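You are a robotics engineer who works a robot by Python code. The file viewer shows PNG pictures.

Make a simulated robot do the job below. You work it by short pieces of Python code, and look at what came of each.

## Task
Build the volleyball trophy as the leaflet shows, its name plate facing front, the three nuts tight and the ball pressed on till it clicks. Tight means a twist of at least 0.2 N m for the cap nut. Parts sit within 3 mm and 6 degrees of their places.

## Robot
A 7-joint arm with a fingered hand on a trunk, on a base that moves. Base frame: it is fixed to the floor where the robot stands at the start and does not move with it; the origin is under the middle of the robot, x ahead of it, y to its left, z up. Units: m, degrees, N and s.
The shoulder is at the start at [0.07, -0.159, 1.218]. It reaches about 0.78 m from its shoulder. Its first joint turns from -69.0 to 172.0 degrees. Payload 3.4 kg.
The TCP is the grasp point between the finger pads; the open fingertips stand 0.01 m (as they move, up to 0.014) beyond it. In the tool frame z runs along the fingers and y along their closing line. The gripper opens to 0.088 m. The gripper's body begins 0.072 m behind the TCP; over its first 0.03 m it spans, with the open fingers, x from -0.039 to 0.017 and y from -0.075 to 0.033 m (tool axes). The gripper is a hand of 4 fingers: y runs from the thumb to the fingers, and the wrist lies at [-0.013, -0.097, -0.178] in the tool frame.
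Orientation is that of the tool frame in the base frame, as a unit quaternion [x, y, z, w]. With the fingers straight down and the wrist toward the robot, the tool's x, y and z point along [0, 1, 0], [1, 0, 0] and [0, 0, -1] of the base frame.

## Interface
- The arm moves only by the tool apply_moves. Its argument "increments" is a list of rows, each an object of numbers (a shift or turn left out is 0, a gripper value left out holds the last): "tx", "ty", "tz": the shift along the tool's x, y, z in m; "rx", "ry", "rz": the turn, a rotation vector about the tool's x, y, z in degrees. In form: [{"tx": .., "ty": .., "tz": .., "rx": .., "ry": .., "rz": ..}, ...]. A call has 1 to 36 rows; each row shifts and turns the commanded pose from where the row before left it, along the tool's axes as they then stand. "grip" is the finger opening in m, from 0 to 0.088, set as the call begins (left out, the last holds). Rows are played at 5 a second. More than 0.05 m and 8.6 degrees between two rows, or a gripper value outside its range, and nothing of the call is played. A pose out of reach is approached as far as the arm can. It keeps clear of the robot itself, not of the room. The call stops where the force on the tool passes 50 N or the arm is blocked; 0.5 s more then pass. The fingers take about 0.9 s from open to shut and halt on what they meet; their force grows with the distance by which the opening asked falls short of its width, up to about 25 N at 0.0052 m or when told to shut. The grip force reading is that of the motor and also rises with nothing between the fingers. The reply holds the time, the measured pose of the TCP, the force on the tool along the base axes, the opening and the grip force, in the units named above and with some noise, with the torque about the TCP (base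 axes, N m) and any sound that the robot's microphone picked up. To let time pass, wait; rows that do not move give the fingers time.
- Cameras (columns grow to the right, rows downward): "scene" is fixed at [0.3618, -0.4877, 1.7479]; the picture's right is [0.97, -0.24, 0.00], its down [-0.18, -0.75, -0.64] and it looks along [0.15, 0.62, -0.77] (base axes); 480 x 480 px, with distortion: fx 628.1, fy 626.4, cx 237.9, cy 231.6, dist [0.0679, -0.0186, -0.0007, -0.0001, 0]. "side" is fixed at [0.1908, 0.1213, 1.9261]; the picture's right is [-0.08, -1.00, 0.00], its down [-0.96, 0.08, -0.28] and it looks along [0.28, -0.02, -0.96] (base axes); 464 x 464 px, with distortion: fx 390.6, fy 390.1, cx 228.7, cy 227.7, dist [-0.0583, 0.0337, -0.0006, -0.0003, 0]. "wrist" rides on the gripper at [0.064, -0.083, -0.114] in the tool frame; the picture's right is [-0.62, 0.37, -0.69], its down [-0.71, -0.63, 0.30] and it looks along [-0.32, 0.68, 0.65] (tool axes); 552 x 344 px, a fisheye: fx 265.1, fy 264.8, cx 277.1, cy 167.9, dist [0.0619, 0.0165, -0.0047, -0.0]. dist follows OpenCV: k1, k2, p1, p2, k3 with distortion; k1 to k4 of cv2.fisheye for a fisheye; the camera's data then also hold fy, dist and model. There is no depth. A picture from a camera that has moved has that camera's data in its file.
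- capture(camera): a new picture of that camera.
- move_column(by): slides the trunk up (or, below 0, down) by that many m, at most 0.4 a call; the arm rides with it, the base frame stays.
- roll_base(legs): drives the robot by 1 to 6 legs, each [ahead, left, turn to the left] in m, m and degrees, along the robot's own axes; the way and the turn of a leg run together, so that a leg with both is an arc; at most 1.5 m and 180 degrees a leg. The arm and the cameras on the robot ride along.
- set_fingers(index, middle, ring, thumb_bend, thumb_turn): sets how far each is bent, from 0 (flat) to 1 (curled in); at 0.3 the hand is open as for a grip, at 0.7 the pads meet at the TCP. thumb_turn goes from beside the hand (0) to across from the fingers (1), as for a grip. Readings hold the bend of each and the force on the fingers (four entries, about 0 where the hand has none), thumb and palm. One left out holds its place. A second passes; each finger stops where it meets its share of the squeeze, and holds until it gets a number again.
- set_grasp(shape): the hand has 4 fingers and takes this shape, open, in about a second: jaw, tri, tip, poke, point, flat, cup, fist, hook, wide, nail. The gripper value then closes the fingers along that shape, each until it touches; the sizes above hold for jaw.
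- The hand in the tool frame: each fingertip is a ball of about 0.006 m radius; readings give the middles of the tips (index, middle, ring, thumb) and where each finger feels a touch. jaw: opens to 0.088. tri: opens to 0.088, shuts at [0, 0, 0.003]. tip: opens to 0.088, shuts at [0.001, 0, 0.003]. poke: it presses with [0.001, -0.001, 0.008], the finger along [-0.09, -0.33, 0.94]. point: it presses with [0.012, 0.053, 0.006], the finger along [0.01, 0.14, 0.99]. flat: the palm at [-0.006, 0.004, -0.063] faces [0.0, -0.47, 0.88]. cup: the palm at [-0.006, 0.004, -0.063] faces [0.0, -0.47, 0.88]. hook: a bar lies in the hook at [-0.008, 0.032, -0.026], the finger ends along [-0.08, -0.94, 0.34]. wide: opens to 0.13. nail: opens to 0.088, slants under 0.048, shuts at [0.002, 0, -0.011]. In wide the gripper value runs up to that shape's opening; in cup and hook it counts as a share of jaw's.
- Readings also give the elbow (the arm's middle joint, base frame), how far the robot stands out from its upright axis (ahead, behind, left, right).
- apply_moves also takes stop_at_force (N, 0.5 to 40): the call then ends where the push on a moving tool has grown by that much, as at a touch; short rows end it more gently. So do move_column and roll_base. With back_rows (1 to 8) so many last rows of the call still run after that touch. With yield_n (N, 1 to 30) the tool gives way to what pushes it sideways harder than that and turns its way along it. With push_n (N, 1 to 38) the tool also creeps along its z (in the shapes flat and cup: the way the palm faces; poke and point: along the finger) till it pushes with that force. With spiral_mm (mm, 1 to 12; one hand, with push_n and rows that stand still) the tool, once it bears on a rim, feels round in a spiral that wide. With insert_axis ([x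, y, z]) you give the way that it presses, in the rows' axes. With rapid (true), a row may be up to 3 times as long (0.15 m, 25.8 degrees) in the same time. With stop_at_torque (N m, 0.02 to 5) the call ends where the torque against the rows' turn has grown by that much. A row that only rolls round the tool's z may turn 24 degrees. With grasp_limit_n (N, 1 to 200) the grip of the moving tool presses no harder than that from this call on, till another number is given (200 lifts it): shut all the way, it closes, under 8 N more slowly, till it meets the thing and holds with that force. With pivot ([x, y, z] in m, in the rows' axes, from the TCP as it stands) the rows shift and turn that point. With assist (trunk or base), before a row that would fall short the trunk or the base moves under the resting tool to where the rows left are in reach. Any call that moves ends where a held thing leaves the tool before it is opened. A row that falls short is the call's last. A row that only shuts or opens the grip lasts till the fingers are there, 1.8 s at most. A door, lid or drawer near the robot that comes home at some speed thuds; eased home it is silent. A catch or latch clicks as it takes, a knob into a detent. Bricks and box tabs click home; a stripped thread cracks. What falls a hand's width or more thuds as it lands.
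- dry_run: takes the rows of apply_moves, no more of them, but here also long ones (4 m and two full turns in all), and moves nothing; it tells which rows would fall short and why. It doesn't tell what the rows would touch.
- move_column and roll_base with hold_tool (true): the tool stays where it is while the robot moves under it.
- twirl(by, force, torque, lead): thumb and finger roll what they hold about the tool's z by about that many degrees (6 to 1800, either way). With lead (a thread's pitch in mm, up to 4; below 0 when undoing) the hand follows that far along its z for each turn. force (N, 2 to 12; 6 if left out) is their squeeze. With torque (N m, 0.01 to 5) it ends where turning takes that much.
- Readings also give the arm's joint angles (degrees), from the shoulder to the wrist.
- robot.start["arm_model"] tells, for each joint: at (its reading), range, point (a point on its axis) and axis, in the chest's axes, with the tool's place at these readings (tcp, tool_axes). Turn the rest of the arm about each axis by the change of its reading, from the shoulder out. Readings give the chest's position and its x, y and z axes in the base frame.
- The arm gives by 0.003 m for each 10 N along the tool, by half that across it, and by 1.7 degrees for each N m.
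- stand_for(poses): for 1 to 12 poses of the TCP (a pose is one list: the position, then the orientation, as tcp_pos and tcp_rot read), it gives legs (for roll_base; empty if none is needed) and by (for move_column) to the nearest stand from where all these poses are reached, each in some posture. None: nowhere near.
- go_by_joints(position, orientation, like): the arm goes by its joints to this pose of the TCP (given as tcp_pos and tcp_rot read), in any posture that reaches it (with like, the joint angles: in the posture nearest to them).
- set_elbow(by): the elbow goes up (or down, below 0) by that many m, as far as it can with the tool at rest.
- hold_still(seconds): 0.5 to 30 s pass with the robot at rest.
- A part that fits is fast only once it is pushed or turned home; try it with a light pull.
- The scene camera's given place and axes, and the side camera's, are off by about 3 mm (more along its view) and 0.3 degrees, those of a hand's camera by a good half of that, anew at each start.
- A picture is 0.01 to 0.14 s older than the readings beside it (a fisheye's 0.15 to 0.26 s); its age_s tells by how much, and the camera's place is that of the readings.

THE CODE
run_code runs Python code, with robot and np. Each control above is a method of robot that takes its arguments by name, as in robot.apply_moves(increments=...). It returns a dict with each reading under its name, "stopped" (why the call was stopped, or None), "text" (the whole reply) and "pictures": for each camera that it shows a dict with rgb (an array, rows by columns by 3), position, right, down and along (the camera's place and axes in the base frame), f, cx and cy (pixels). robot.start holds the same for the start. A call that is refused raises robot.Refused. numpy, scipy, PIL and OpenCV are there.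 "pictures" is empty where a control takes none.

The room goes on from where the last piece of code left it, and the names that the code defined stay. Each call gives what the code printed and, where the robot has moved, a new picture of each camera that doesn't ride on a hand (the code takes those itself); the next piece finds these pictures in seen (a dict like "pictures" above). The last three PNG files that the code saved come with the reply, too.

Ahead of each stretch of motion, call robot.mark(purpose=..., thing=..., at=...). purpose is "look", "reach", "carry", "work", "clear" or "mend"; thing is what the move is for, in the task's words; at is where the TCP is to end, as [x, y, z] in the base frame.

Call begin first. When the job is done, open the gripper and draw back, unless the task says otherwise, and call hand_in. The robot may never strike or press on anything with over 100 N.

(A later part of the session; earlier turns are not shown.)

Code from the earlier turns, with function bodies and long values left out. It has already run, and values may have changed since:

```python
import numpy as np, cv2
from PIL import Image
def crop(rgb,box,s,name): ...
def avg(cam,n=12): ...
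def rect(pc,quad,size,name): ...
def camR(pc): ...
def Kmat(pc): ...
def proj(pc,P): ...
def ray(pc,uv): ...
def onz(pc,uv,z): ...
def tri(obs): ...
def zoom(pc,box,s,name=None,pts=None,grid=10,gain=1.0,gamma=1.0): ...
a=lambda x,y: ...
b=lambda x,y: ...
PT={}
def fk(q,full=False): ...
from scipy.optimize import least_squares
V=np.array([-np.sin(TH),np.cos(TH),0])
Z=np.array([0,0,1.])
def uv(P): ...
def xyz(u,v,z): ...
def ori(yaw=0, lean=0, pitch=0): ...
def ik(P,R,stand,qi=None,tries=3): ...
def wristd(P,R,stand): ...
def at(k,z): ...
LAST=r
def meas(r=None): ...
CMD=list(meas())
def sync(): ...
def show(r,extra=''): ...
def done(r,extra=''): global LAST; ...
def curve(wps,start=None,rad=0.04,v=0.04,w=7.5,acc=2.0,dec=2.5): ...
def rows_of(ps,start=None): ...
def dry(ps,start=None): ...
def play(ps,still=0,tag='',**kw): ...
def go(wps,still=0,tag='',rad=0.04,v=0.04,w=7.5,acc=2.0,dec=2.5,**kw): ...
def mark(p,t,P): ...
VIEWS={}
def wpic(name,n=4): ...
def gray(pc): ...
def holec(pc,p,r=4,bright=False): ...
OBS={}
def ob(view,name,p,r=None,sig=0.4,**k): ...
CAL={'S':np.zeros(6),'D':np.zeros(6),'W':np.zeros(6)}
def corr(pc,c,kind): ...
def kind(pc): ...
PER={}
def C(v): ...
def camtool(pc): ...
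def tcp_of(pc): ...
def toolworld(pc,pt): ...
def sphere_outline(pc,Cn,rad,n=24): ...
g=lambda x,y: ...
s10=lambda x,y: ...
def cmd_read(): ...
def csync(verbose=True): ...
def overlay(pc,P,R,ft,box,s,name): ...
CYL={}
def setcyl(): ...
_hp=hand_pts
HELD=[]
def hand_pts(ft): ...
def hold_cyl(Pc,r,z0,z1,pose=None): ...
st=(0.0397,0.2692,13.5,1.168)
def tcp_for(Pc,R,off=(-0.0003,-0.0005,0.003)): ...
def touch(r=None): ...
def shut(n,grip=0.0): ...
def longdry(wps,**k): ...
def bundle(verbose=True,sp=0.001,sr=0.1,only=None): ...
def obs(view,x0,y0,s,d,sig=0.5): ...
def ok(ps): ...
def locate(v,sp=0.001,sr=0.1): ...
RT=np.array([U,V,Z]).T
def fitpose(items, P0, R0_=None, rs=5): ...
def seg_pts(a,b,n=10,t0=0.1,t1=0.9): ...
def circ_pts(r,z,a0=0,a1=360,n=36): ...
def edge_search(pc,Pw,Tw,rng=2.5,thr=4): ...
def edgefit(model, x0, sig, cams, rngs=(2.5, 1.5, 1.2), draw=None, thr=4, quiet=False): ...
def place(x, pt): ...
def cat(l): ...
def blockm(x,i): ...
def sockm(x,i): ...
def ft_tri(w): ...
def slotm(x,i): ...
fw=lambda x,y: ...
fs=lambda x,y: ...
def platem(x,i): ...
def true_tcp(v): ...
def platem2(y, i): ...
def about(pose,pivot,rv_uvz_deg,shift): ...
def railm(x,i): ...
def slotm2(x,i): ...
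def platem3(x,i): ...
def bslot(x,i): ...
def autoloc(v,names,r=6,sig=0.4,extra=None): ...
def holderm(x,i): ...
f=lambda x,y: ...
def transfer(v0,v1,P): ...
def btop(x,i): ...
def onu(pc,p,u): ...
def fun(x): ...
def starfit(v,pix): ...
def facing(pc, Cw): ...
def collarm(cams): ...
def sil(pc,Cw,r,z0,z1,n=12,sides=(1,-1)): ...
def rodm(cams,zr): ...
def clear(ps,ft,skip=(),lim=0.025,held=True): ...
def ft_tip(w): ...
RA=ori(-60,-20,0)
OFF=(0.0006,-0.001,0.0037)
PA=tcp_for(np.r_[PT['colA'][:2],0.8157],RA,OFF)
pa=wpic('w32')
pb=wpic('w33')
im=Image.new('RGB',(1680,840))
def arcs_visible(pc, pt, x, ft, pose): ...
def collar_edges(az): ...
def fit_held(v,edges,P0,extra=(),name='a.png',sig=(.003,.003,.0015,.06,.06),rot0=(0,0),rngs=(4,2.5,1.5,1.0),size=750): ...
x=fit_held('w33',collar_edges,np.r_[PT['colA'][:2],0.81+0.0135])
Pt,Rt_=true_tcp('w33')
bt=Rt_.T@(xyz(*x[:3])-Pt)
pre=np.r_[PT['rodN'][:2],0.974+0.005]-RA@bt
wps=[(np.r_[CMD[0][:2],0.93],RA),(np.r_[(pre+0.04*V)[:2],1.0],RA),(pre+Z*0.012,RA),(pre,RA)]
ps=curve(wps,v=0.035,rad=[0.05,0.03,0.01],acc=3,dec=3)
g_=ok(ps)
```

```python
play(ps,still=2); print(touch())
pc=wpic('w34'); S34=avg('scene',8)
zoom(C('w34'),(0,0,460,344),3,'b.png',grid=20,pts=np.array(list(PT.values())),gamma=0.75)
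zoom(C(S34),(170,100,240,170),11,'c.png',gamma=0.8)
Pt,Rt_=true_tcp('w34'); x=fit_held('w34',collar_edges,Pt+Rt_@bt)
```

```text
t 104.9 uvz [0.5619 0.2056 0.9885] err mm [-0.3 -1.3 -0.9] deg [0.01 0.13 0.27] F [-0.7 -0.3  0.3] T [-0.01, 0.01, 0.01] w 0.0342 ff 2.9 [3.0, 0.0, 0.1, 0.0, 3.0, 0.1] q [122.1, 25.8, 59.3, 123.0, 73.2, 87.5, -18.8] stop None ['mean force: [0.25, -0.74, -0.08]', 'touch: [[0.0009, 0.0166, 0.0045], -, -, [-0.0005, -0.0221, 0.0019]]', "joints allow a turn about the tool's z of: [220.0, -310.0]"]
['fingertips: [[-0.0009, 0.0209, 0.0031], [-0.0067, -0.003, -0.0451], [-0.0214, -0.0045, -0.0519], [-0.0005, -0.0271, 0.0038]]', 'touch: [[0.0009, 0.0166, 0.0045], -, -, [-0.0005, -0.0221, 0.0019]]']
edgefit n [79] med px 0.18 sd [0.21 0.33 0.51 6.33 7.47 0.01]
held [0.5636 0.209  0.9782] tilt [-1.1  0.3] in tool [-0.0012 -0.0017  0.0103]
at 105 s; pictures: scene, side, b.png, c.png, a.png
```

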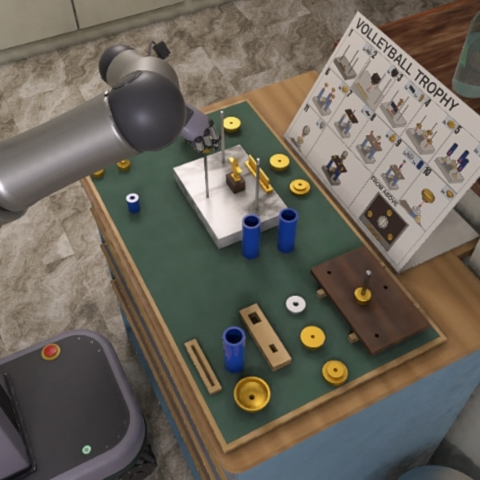

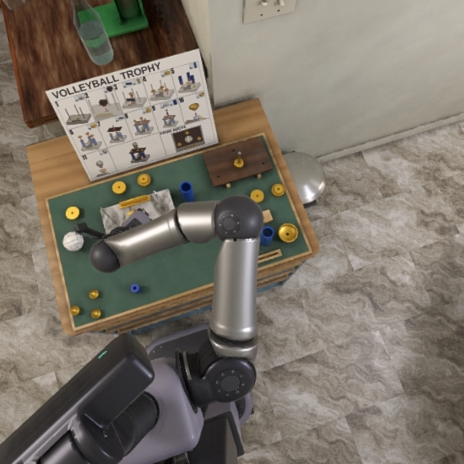

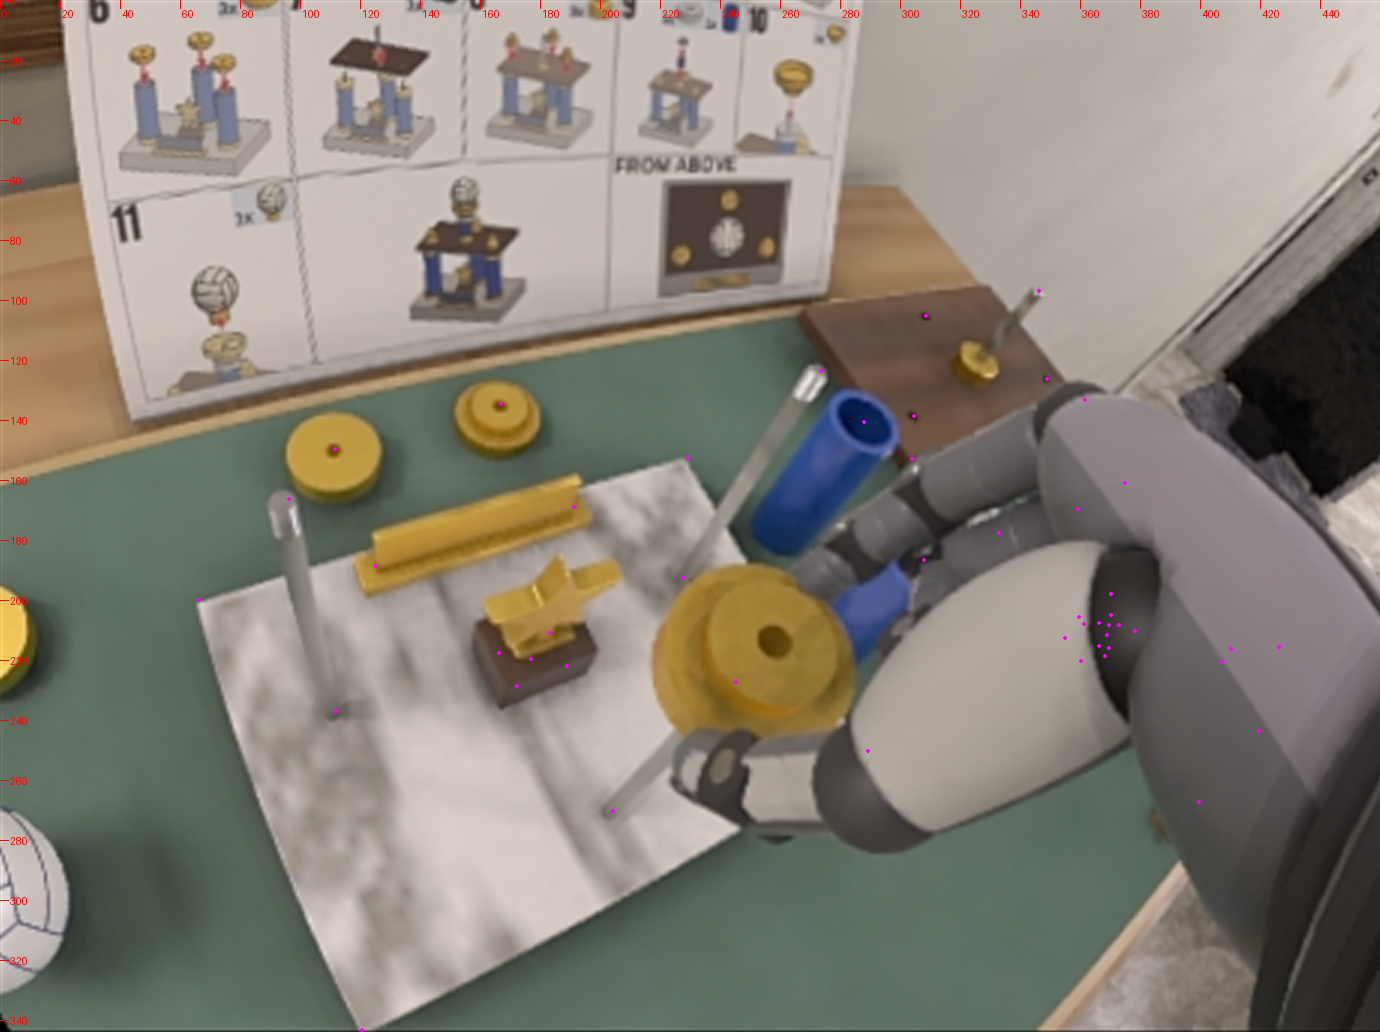

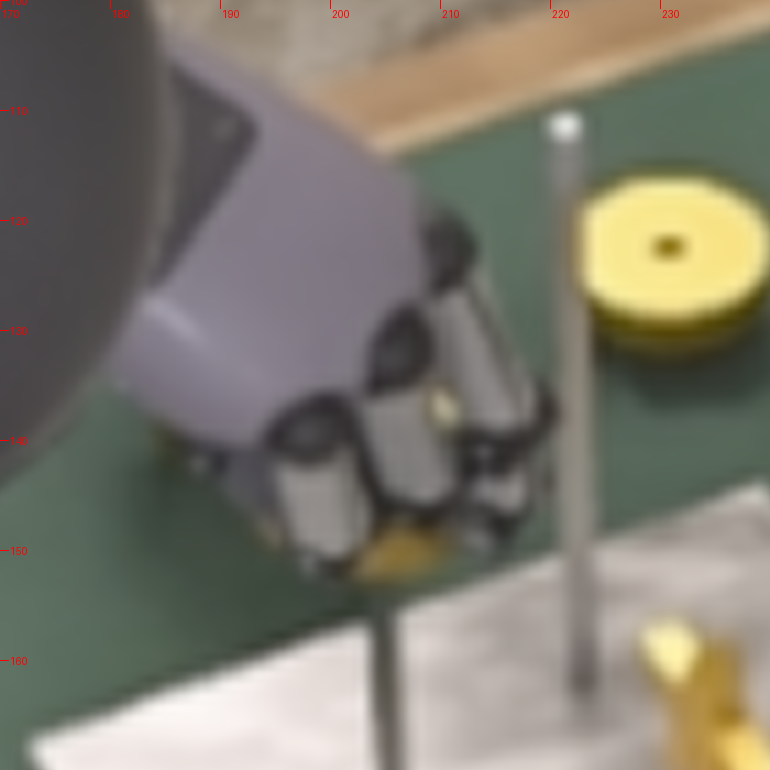

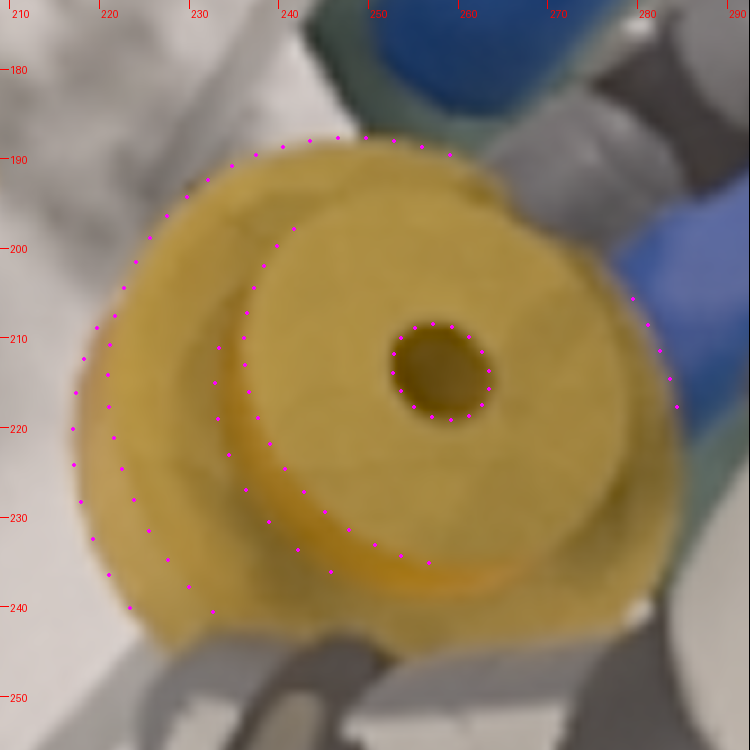

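```python
obs('w34',0,0,3,dict(baseFL=(196,602),baseFR=(688,458),rodLb=(334,712),rodNb=(609,814),stud=(1037,292)),0.7)
autoloc('w34',dict(capB=4.5,colB=4,h1=3.5,h2=3.5))
for k in [k for k in OBS if k[1] in('rodL','rodN','rodR')]: del OBS[k]
keep={k:PT[k].copy() for k in('rodL','rodN','rodR')}
bundle(only=['rod','base','col','cap']); PT.update(keep)
def hidden(pc,Pw,v,margin=0.003):
    if kind(pc)!='W': return np.zeros(len(Pw),bool)
    pose=true_tcp(v); Cn,rr,lb=hand_pts(VIEWS[v]['reading']['fingertips']) if v==list(VIEWS)[-1] else _hp(VIEWS[v]['reading']['fingertips'])
    sel=[i for i,l in enumerate(lb) if l not in('cam','strut')]; Wd=(Cn@pose[1].T+pose[0])[sel]; rr=rr[sel]
    d=Pw-pc['position']; L=np.linalg.norm(d,axis=1); d/=L[:,None]; E=Wd-pc['position']; t=d@E.T
    dist=np.sqrt(np.maximum((E**2).sum(1)[None]-t**2,0)); return ((dist<rr[None]+margin)&(t<L[:,None])&(t>0)).any(1)
ROD={}
vs=['w9','w11','w13','w18','w25','w31','w34','w5','S0','D0']
for k in 'LRN':
    x0=np.r_[uv(PT['rod'+k])[:2],0.842,0,0,0,0.0029]; cams=[C(v) for v in vs]; 
    def mk(i,r=0.0029):
        pt=sil(cams[i],PT['rod'+k],r,0.004,0.115,30); Pw=place(x0,pt)[0]; kp=~hidden(cams[i],Pw,vs[i]); return pt[0][kp],pt[1][kp]
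    E=[mk(i) for i in range(len(vs))]; use=[i for i in range(len(vs)) if len(E[i][0])>4]
    def m(x,i):
        p,t=E[use[i]]; p=p*[x[6]/0.0029,x[6]/0.0029,1]; return place(x,(p,t))
    xr,sd=edgefit(m,x0,[.002,.002,1e-5,.004,.004,1e-5,.0005],[cams[i] for i in use],rngs=(2,1.5,1.0),thr=8); ROD[k]=xr
    print(k,np.round(xr[:2],4),np.round(np.degrees(xr[3:5]),2),xr[6],'top',np.round(uv(place(xr,(np.array([[0,0,0.13]]),np.zeros((1,3))))[0][0]),4))
```

```text
locate w34 [ 0.5 -0.4  0.3] [0.01 0.03 0.02] {'baseFL': [0.3, -0.1], 'baseFR': [-0.6, 0.4], 'rodLb': [-0.2, 0.2], 'rodNb': [0.6, -0.6], 'stud': [0.3, -0.2], 'capB': [-0.0, -0.0], 'colB': [-0.1, -0.2], 'h1': [0.1, 0.3], 'h2': [0.0, 0.0]}
cost 64.1384668879499 324
S [-2.2  1.4  0.5] [-0.07 -0.02  0.  ]
D [ 0.9 -0.5  2. ] [-0.22  0.12  0.03]
W [ 1.3 -0.5 -1.4] [0.14 0.05 0.16]
w0 [ 0.1 -0.  -0.1] [-0.01  0.    0.01] {}
w1 [1.  1.6 0.6] [-0.04  0.04  0.  ] {'deckNL': [0.1, -0.9]}
w11 [0.2 0.3 0.9] [-0.08  0.06 -0.02] {'slotL': [0.8, 0.3]}
w13 [-0.9 -1.2 -0.9] [ 0.06 -0.03  0.03] {'slotL': [0.7, 0.4]}
w18 [ 0.  0. -0.] [-0.02  0.    0.02] {}
w19 [ 0.4  0.4 -0.3] [ 0.    0.01 -0.03] {}
w2 [ 0.8 -0.8 -1.8] [ 0.08 -0.03 -0.02] {'deckNL': [1.1, -0.4]}
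w20 [-0.9  0.4 -0.2] [-0.01 -0.03 -0.02] {}
w23 [-0.5 -0.3  0.1] [ 0.01 -0.02  0.02] {}
w24 [-0.7 -0.1 -0.1] [ 0.01 -0.02 -0.03] {}
w25 [ 0.3 -0.4  1. ] [0.02 0.   0.05] {}
w26 [0.7 0.7 0.6] [-0.03  0.03  0.  ] {}
w27 [ 0.2  0.  -0.1] [0.01 0.   0.  ] {}
w28 [-0.6  0.1  1.2] [ 0.03 -0.05 -0.03] {}
w29 [-0.   0.8 -0.5] [-0.05 -0.01  0.03] {}
w3 [ 0.9 -0.3 -0.5] [0.02 0.09 0.01] {'deckNL': [-0.1, 0.9]}
w31 [-0.6  0.   0.1] [-0.02 -0.03 -0.  ] {}
w34 [ 0.4 -0.3 -0.2] [0.01 0.04 0.03] {}
w5 [ 10.  -31.5 -22. ] [-0.04  0.57 -0.19] {}
w6 [0.2 0.2 0. ] [-0.    0.02  0.02] {'baseNL': [0.2, -1.7]}
w9 [ 0.2 -0.1 -0.6] [ 0.03 -0.03 -0.03] {'kNL': [-1.5, -0.2], 'tubeB': [1.2, 0.3]}
S0 {'slotR': [-0.3, -0.6]}
D0 {'baseNR': [-0.5, -0.4]}
baseFL [0.6888 0.3136 0.8414] [0.8 0.6 0.9]
baseFR [0.6875 0.1041 0.8421] [0.8 0.5 0.8]
baseNL [0.5357 0.3129 0.841 ] [0.6 0.7 0.9]
baseNR [0.5354 0.1035 0.842 ] [0.7 0.6 1.5]
capA [0.7115 0.3988 0.8258] [0.7 0.7 0.8]
capB [0.7474 0.2462 0.8253] [0.6 0.4 0.7]
capC [ 0.5886 -0.1434  0.8253] [0.6 0.5 0.8]
colA [0.5341 0.3745 0.8258] [0.6 0.6 0.8]
colB [0.7503 0.1676 0.8255] [0.6 0.5 0.7]
colC [ 0.5892 -0.2117  0.8247] [0.6 0.7 1. ]
rodLb [0.6331 0.2804 0.8423] [0.6 0.5 0.7]
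rodNb [0.5632 0.2083 0.8421] [0.5 0.5 0.6]
rodRb [0.6342 0.1367 0.8421] [0.7 0.5 0.7]
edgefit n [13, 51, 52, 54, 49, 56, 46, 0, 60, 60] med px 0.2 sd [0.08 0.04 0.01 0.57 1.04 0.01 0.02]
L [0.6333 0.2805] [0.06 0.14] 0.002943551352318856 top [0.6336 0.2804 0.972 ]
edgefit n [56, 44, 28, 44, 8, 58, 49, 42, 50, 51] med px 0.19 sd [0.08 0.07 0.01 1.09 1.13 0.01 0.02]
R [0.6338 0.1371] [ 0.11 -0.05] 0.0029942242262744768 top [0.6337 0.1368 0.972 ]
edgefit n [38, 53, 32, 0, 56, 40, 35, 24, 58, 55] med px 0.2 sd [0.06 0.06 0.01 1.1  0.78 0.01 0.02]
N [0.5634 0.2086] [0.06 0.07] 0.002906977079512187 top [0.5635 0.2085 0.972 ]
at 105 s; pictures: none, as the robot has not moved
```

```python
PT['rodL']=xyz(0.6334,0.2804,0.9735); PT['rodR']=xyz(0.6337,0.1370,0.9735); PT['rodN']=xyz(0.5634,0.2085,0.9735)
for k in 'LRN': CYL['rod'+k]=(PT['rod'+k],0.003,0.84,0.975)
RODVIS={'L':(0.846,0.957),'R':(0.846,0.957),'N':(0.846,0.957)}
MC=[np.r_[PT[k][:2],0.8418] for k in('baseNL','baseFL','baseFR','baseNR')]
STATIC_CIRC={}  # name:(centre,r)
def static_edges(pc):
    E=[]
    for k,(z0,z1) in RODVIS.items():
        p,t=sil(pc,PT['rod'+k],0.00295,z0,z1,max(6,int((z1-z0)/0.004))); E.append((p@RT.T+np.r_[PT['rod'+k][:2],0],t@RT.T))
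    for i in range(4): E.append(seg_pts(MC[i],MC[(i+1)%4],24,0.03,0.97))
    for k,(c_,r_) in STATIC_CIRC.items():
        p,t=circ_pts(r_,0,0,360,24); E.append((p+c_,t))
    return cat(E)
def locate_e(v,sp=0.001,sr=0.1,draw=None):
    pc=VIEWS[v]; x=PER.get(v,np.zeros(6)); sP=np.r_[[sp]*3,[np.radians(sr)]*3]
    Pw,Tw=static_edges(C(v)); p=proj(C(v),Pw); kp=~hidden(C(v),Pw,v)&(p[:,0]>3)&(p[:,0]<548)&(p[:,1]>3)&(p[:,1]<340)&(((Pw-pc['position'])@pc['along'])>0.01); Pw=Pw[kp];Tw=Tw[kp]
    L=[(n,)+OBS[(vv,n)] for vv,n in OBS if vv==v and n in PT]
    for rng in (3,1.8,1.2):
        q,n,g=edge_search(corr(pc,CAL['W']+x,0),Pw,Tw,rng,8)
        def fun(y):
            c_=corr(pc,CAL['W']+y,0); res=[((proj(c_,Pw)-q)*n).sum(1)[g]/0.45,y/sP]
            if L: res.append(((proj(c_,np.array([PT[l[0]] for l in L]))-np.array([l[1] for l in L]))/np.array([l[2] for l in L])[:,None]).ravel())
            return np.concatenate(res)
        o=least_squares(fun,x,x_scale=0.001,loss='cauchy'); x=o.x
    PER[v]=x; print('locate_e',v,g.sum(),'med',np.round(np.median(np.abs(o.fun[:g.sum()]))*0.45,2),np.round(x[:3]*1000,1),np.round(np.degrees(x[3:]),2),'tcp-cmd',np.round(uv(true_tcp(v)[0]-pc['cmd'][0])*1000,1))
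    if draw: zoom(C(v),(0,0,460,344),3,draw,pts=Pw,gamma=0.75,grid=20)
locate_e('w34',draw='b.png')
Pt,Rt_=true_tcp('w34'); x=fit_held('w34',collar_edges,Pt+Rt_@bt); print('offset mm',np.round((x[:2]-uv(PT['rodN'])[:2])*1000,2))
```

```text
locate_e w34 177 med 0.18 [ 0.6 -0.6 -0.3] [ 0.04  0.06 -0.1 ] tcp-cmd [ 0.2 -1.2 -0.1]
edgefit n [79] med px 0.18 sd [0.21 0.33 0.51 6.36 7.48 0.01]
held [0.5637 0.2083 0.979 ] tilt [-1.2  0.2] in tool [-0.0012 -0.0016  0.0104]
offset mm [ 0.26 -0.16]
at 105 s; pictures: b.png, a.png
```

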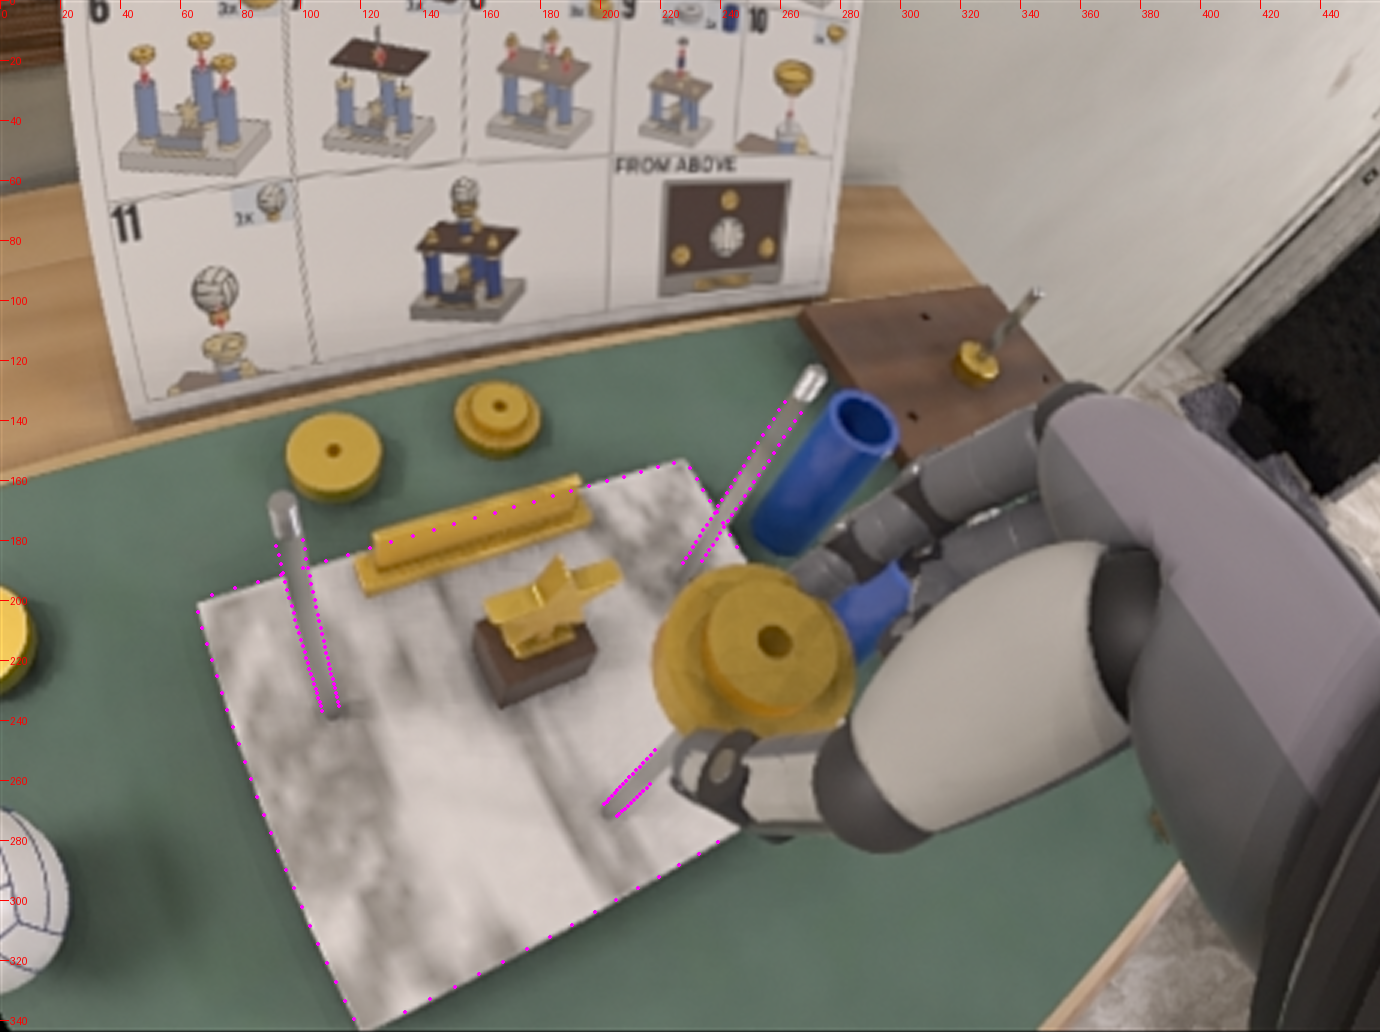

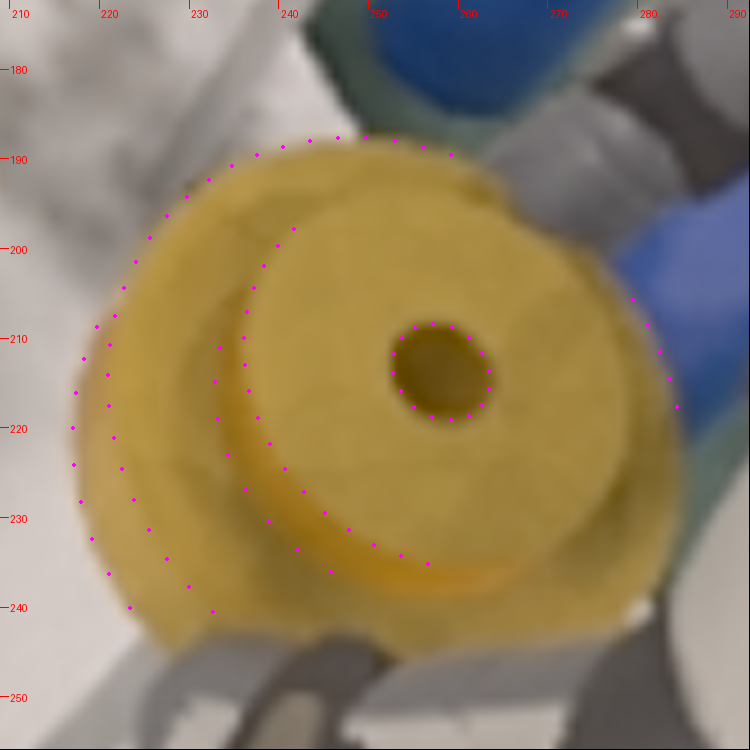

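```python
P0_=CMD[0].copy(); t1=about(CMD,xyz(*x[:3]),[1.0,0,0],xyz(-0.0002,-0.0002,0))
ps=[(t1[0]-Z*dz/1000,t1[1]) for dz in (2,4,6,8,10,12.5,15,18,21,25,29)]
r=play(ps,stop_at_force=2.5); print(touch())
pc=wpic('w35'); locate_e('w35'); Pt,Rt_=true_tcp('w35'); x=fit_held('w35',collar_edges,Pt+Rt_@bt); print('offset mm',np.round((x[:2]-uv(PT['rodN'])[:2])*1000,2))
```

```text
t 107.3 uvz [0.5623 0.2056 0.9732] err mm [ 0.4 -0.9 12.9] deg [0.11 0.06 0.11] F [-0.4 -0.  -0.3] T [0.01, 0.0, -0.03] w 0.0348 ff 3.0 [3.0, 0.1, 0.0, 0.1, 2.8, 0.0] q [120.4, 25.7, 57.9, 123.3, 71.0, 85.9, -16.8] stop stopped in row 10: the force on the tool changed by as much as was asked; the commanded pose now lies on the row's line, as far along as the tool got ['touch: [[0.0012, 0.0173, 0.0031], -, -, [-0.0011, -0.0221, 0.001]]', "joints allow a turn about the tool's z of: [220.0, -310.0]", "stopped in row 10: the force on the tool changed by as much as was asked; the commanded pose now lies on the row's line, as far along as the tool got"]
['fingertips: [[-0.0009, 0.0209, 0.0031], [-0.0067, -0.003, -0.0451], [-0.0214, -0.0045, -0.0519], [0.0003, -0.0258, 0.0021]]', 'touch: [[0.0012, 0.0173, 0.0031], -, -, [-0.0011, -0.0221, 0.001]]']
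locate_e w35 176 med 0.17 [-0.2  0.5 -0.4] [ 0.12  0.07 -0.04] tcp-cmd [-0.2  0.3 -1.5]
edgefit n [73] med px 0.2 sd [0.21 0.36 0.55 6.59 7.26 0.01]
held [0.5634 0.2081 0.9618] tilt [0.4 0.5] in tool [-0.0014 -0.0011  0.0101]
offset mm [ 0.   -0.41]
at 107 s; pictures: scene, side, a.png
```

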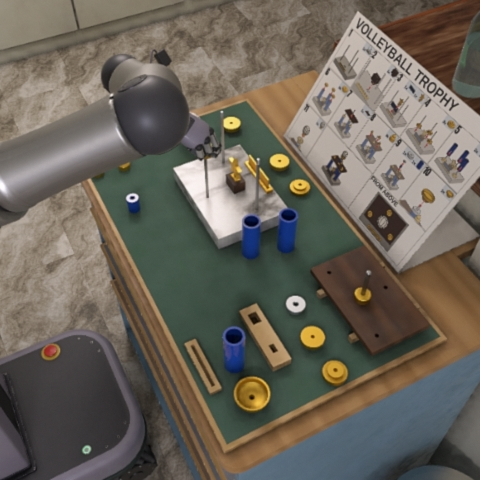

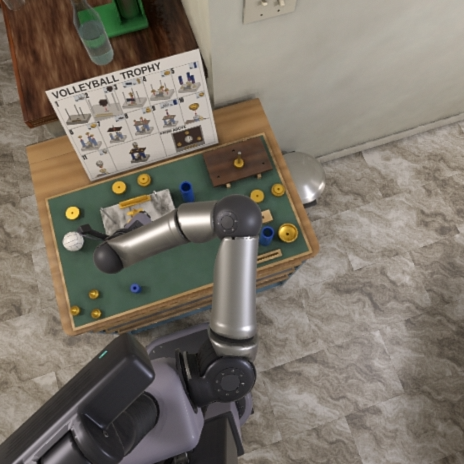

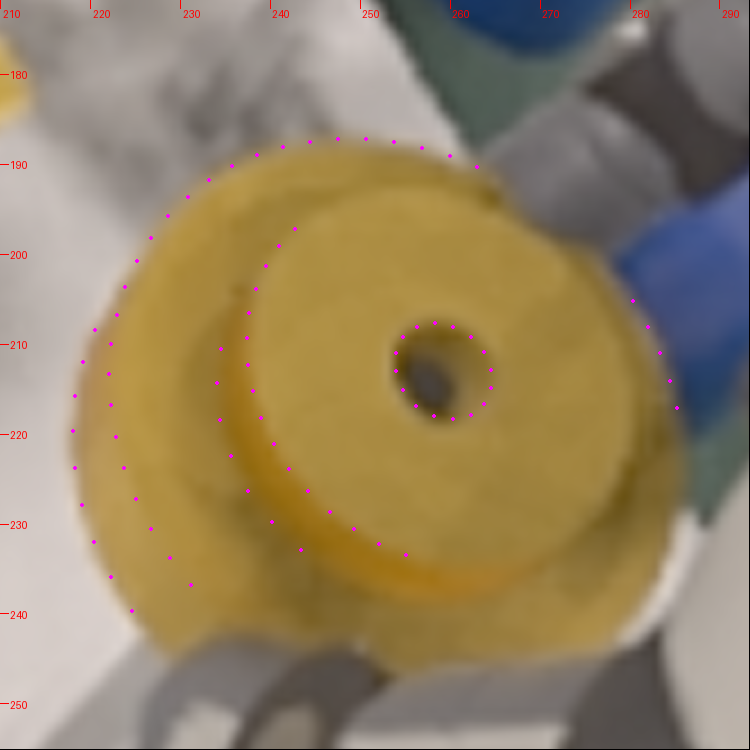

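```python
csync()
def slide(dist,step=4.0,first=(1.5,3.5,6),last=(3,2,1.5,1),shift=np.zeros(3),stop=3.5,still=0):
    zs=list(first); end=dist*1000-sum(last)
    n=max(1,int(np.ceil((end-zs[-1])/step))); zs+=list(np.linspace(zs[-1],end,n+1)[1:]); zs+=list(end+np.cumsum(last))
    P0_=CMD[0].copy(); return play([(P0_+shift*min(1,z/4)-Z*z/1000,CMD[1]) for z in zs],still=still,stop_at_force=stop)
zb=x[2]+(CMD[0][2]-true_tcp('w35')[0][2])
r=slide(zb-0.8425,step=4.5,shift=xyz(0,0.0003,0)); print(touch())
pc=wpic('w36'); locate_e('w36'); Pt,Rt_=true_tcp('w36'); x=fit_held('w36',collar_edges,Pt+Rt_@bt); print('offset mm',np.round((x[:2]-uv(PT['rodN'])[:2])*1000,2))
zoom(C('w36'),(0,0,460,344),3,'b.png',grid=20,gamma=0.75)
```

```text
csync [-0.4  1.   0.3] [-0.15 -0.06 -0.09] 0.0009 20
 t 113.7 uvz [0.5619 0.2058 0.8535] err mm [-0.1 -1.1  1.1] deg [0.15 0.06 0.09] F [0.5 0.7 0. ] T [0.0, 0.01, -0.02] w 0.0347 ff 3.1 [2.6, 0.0, 0.0, 0.0, 2.8, 0.0] q [105.5, 18.3, 47.5, 117.0, 55.8, 80.2, -4.9] stop None ['touch: [[0.0005, 0.0176, 0.0028], -, -, [-0.0005, -0.0208, 0.0019]]', "joints allow a turn about the tool's z of: [220.0, -250.0]"]
['fingertips: [[-0.0009, 0.0209, 0.0031], [-0.0067, -0.003, -0.0451], [-0.0214, -0.0045, -0.0519], [0.0003, -0.0258, 0.0021]]', 'touch: [[0.0005, 0.0176, 0.0028], -, -, [-0.0005, -0.0208, 0.0019]]']
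locate_e w36 187 med 0.18 [ 1.3 -1.8 -1.3] [ 0.2  -0.04 -0.  ] tcp-cmd [-0.  -1.5  1.7]
edgefit n [73] med px 0.2 sd [0.22 0.34 0.57 6.49 7.39 0.01]
held [0.5632 0.2082 0.8447] tilt [ 1.4 -0.1] in tool [-0.0009 -0.0016  0.0097]
offset mm [-0.17 -0.28]
at 114 s; pictures: scene, side, a.png, b.png
```

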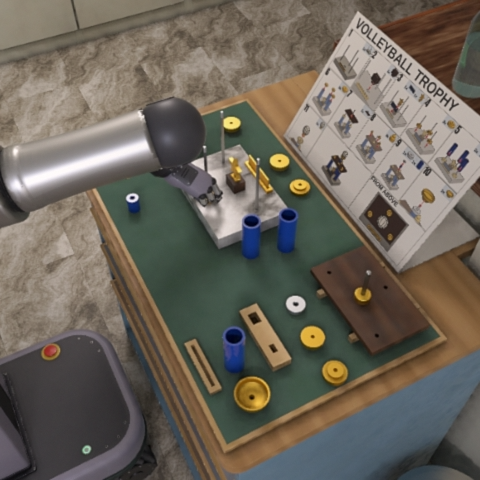

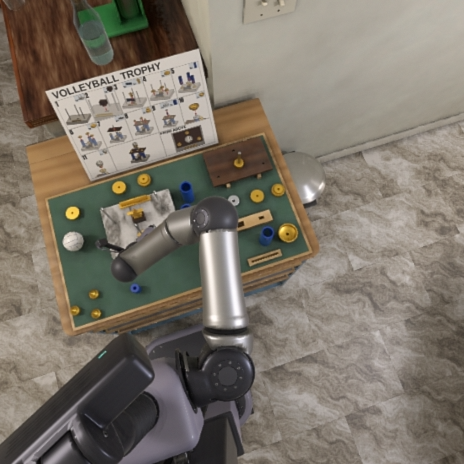

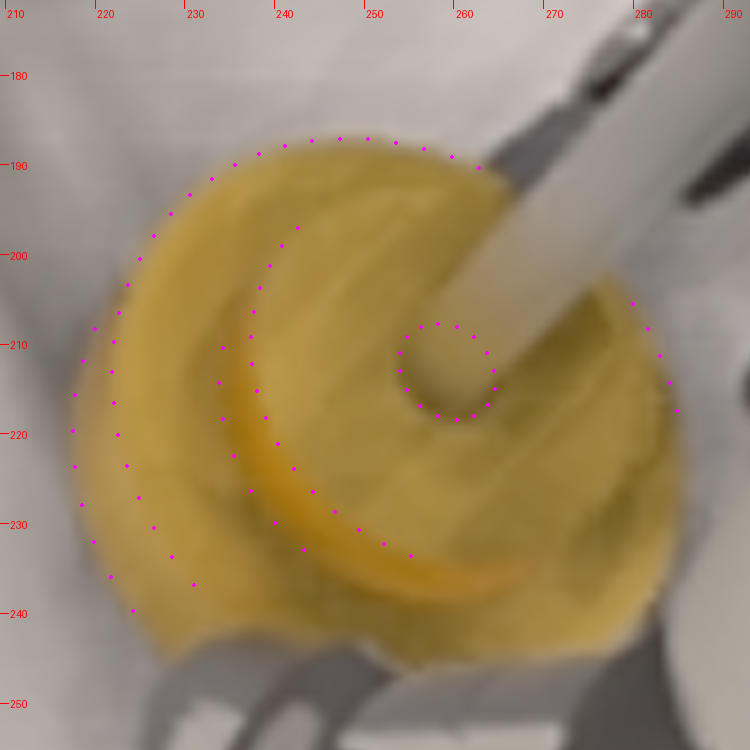

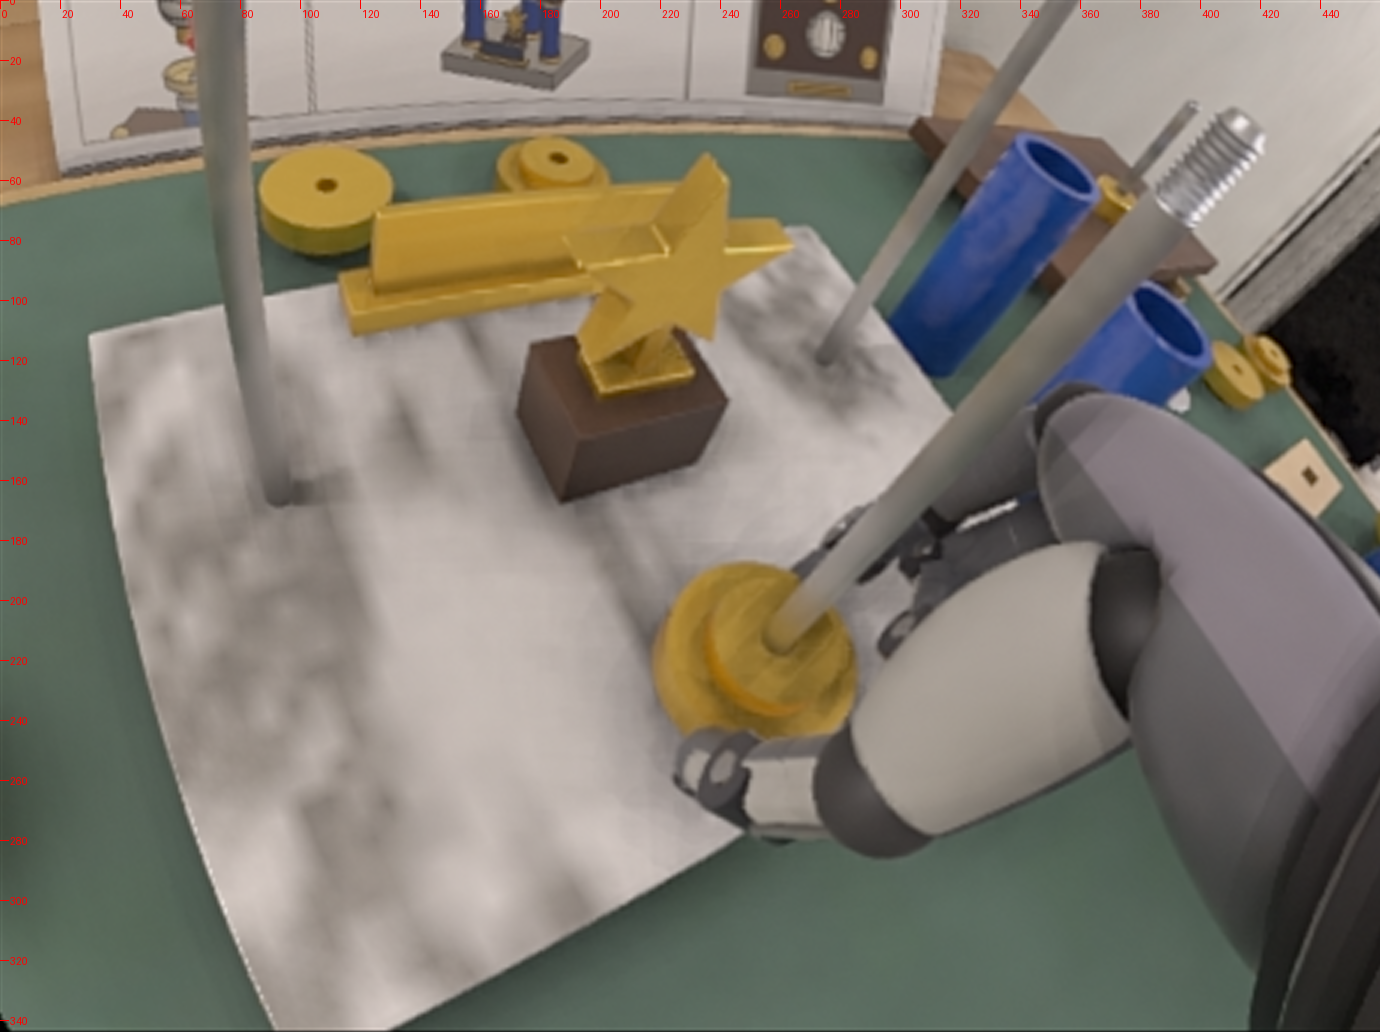

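```python
HELD.clear(); CYL['colN']=(PT['rodN'],0.02,0.842,0.858); RODVIS['N']=(0.86,0.957)
OFF=(0.0003,-0.001,0.0037)
for ln in (-17,-20):
  for yw in (-70,-65,-60,-55,-50):
    R=ori(yw,ln,0); P=tcp_for(np.r_[PT['colB'][:2],0.8165],R,OFF)
    print(ln,yw,round(wristd(P,R,st),3),list(clear([(P+Z*z,R) for z in (0,0.02,0.05,0.1)],ft_tip(0.054),skip=('colB',)).items())[:3])
for ln in (-17,-20):
  for yw in (-125,-120,-115):
        R=ori(yw,ln,0); P=tcp_for(np.r_[PT['rodL'][:2],0.849],R,OFF)
        print(ln,yw,round(wristd(P,R,st),3),list(clear([(P+Z*z,R) for z in (0,0.02,0.05)],ft_tip(0.05),skip=('marble',)).items())[:3])
zoom(C('w36'),(375,25,435,85),14,'a.png',gamma=0.9)
```

```text
-17 -70 0.537 [('rodL', (6.8, 'wrist')), ('rimF', (16.4, 'f0')), ('plate', (18.7, 'palm'))]
-17 -65 0.53 [('rodL', (12.4, 'wrist')), ('rimF', (13.7, 'f0')), ('star', (18.7, 'ring'))]
-17 -60 0.523 [('rimF', (11.1, 'f0')), ('star', (16.4, 'ring')), ('rodL', (19.7, 'wrist'))]
-17 -55 0.517 [('rimF', (8.6, 'f0')), ('star', (14.4, 'ring')), ('plate', (22.2, 'palm'))]
-17 -50 0.513 [('rimF', (6.3, 'f0')), ('star', (13.2, 'ring')), ('rodR', (17.4, 'wrist'))]
-20 -70 0.53 [('rodL', (5.8, 'wrist')), ('plate', (14.4, 'palm')), ('star', (14.7, 'ring'))]
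-20 -65 0.523 [('star', (11.9, 'ring')), ('rodL', (13.5, 'wrist')), ('rimF', (13.7, 'f0'))]
-20 -60 0.517 [('star', (9.9, 'ring')), ('rimF', (11.1, 'f0')), ('plate', (17.2, 'palm'))]
-20 -55 0.511 [('star', (8.2, 'ring')), ('rimF', (8.6, 'f0')), ('plate', (19.1, 'palm'))]
-20 -50 0.507 [('rimF', (6.3, 'f0')), ('star', (7.8, 'ring')), ('rodR', (11.1, 'wrist'))]
-17 -125 0.573 [('rodL', (6.7, 'palm')), ('star', (13.2, 'f0')), ('block', (16.1, 'f0'))]
-17 -120 0.565 [('rodL', (6.7, 'palm')), ('star', (9.4, 'f0')), ('block', (13.8, 'f0'))]
-17 -115 0.556 [('star', (5.7, 'f0')), ('rodL', (6.7, 'palm')), ('block', (11.9, 'f0'))]
-20 -125 0.571 [('rodL', (9.5, 'f1')), ('star', (14.8, 'f0')), ('block', (16.8, 'f0'))]
-20 -120 0.562 [('rodL', (9.5, 'f1')), ('star', (11.2, 'f0')), ('block', (14.3, 'f0'))]
-20 -115 0.553 [('star', (7.3, 'f0')), ('rodL', (9.5, 'f1')), ('block', (12.3, 'f0'))]
at 114 s; pictures: a.png
```

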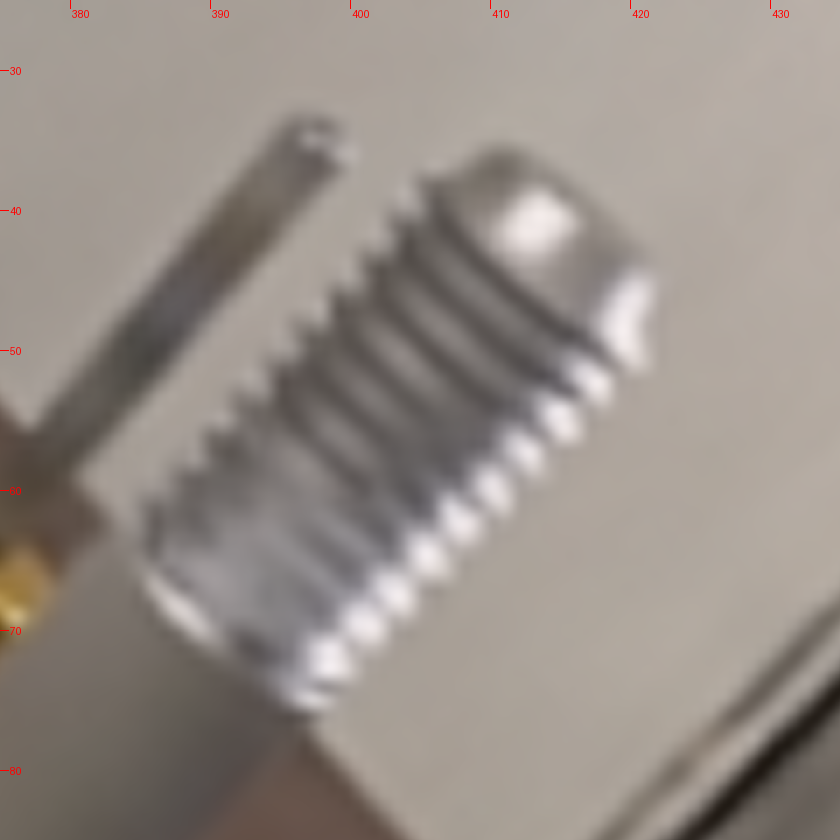

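```python
def release(w,thing):
    mark('clear',thing,CMD[0]); return done(robot.apply_moves(increments=[dict(tx=0.0)],grip=w),'open')
def trygo(wps,ft,tag='',skip=(),minc=3,still=0,pre=None,quiet=False,curve_kw={},**kw):
    ps=(pre or [])+curve(wps,start=(pre[-1] if pre else None),**curve_kw); g_=ok(ps[:36]); cl=clear(ps,ft,skip=skip); print(tag,len(ps),g_,cl)
    if not g_[0] or min([v[0] for v in cl.values()]+[25])<minc: raise RuntimeError('path not played')
    r=play(ps,still=still,tag=tag,**kw)
    if r['stopped']: raise RuntimeError('stopped')
    return r
csync()
RB=ori(-60,-18,0); PB=tcp_for(np.r_[PT['colB'][:2],0.8160],RB,OFF)
release(0.054,'gold collar')
mark('reach','gold collar',PB)
trygo([(np.r_[CMD[0][:2],1.015],CMD[1]),(np.r_[PB[:2],1.015],RB),(PB,RB)],ft_tip(0.054),'to colB',skip=('colB','colN','marble'),curve_kw=dict(v=0.042,rad=[0.03,0.04],dec=5))
print(touch())
shut(5); pa=wpic('w37'); CYL.pop('colB')
locate_e('w37'); x=fit_held('w37',collar_edges,np.r_[PT['colB'][:2],0.81])
```

```text
csync [-0.6 -0.4 -0.3] [0.07 0.08 0.06] 0.0008 20
open t 115.3 uvz [0.5607 0.206  0.8514] err mm [-0.7 -0.5 -0.8] deg [-0.03 -0.04  0.  ] F [-0.2 -0.7  0.4] T [-0.06, -0.01, 0.0] w 0.0565 ff 0.1 [1.1, 0.0, 0.1, 0.0, 0.0, 0.0] q [105.4, 18.2, 47.5, 117.0, 55.8, 80.3, -4.8] stop None ['mean force: [-0.02, 0.2, 0.66]', 'touch: [[-0.0038, 0.038, 0.0087], -, -, -]', "joints allow a turn about the tool's z of: [220.0, -250.0]"]
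to colB 16 (True, 'every row is in reach') {'rodN': (10.8, 'f1'), 'rimF': (11.0, 'f0'), 'star': (14.0, 'ring'), 'plate': (19.1, 'palm'), 'rodL': (20.4, 'wrist')}
to colB t 119.1 uvz [0.7502 0.1645 0.8205] err mm [ 0.7 -1.5  1.1] deg [ 0.02 -0.08  0.01] F [ 0.5 -1.6  0.8] T [0.02, 0.03, -0.02] w 0.0531 ff 0.1 [0.0, 0.0, 0.1, 0.1, 1.2, 0.0] q [90.4, 10.7, 49.2, 62.6, 63.5, 59.6, -41.7] stop None ['touch: [-, -, -, [-0.0045, -0.0357, 0.0091]]', "joints allow a turn about the tool's z of: [40.0, -140.0]"]
['fingertips: [[-0.0003, 0.033, 0.0028], [-0.0066, -0.0025, -0.0396], [-0.0213, -0.0057, -0.0471], [0.0007, -0.0341, 0.0018]]', 'touch: [-, -, -, [-0.0045, -0.0357, 0.0091]]']
shut t 120.1 uvz [0.7498 0.1646 0.8208] err mm [ 0.3 -1.4  1.4] deg [ 0.13 -0.07  0.03] F [0.8 0.1 3.3] T [-0.01, 0.01, 0.02] w 0.0362 ff 0.6 [1.2, 0.1, 0.0, 0.1, 2.3, 0.0] q [90.4, 10.8, 49.3, 62.7, 63.6, 59.6, -41.7] stop None ['mean force: [-0.66, 0.42, 2.02]', 'touch: [[-0.0022, 0.0204, 0.0067], -, -, [-0.0026, -0.0264, 0.0079]]', "joints allow a turn about the tool's z of: [40.0, -140.0]"]
[[-0.0003, 0.0212, 0.0029], [-0.0066, -0.0025, -0.0396], [-0.0213, -0.0057, -0.0471], [0.0013, -0.0283, 0.0033]]
locate_e w37 6 med 0.25 [ 0.6  0.5 -0.4] [-0.02  0.03  0.01] tcp-cmd [-1.  -0.1  1.5]
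edgefit n [80] med px 0.19 sd [0.18 0.33 0.47 6.58 7.59 0.01]
held [0.7502 0.1673 0.8111] tilt [-0.5 -0.1] in tool [-0.0009 -0.0004  0.01  ]
at 120 s; pictures: scene, side, a.png
```

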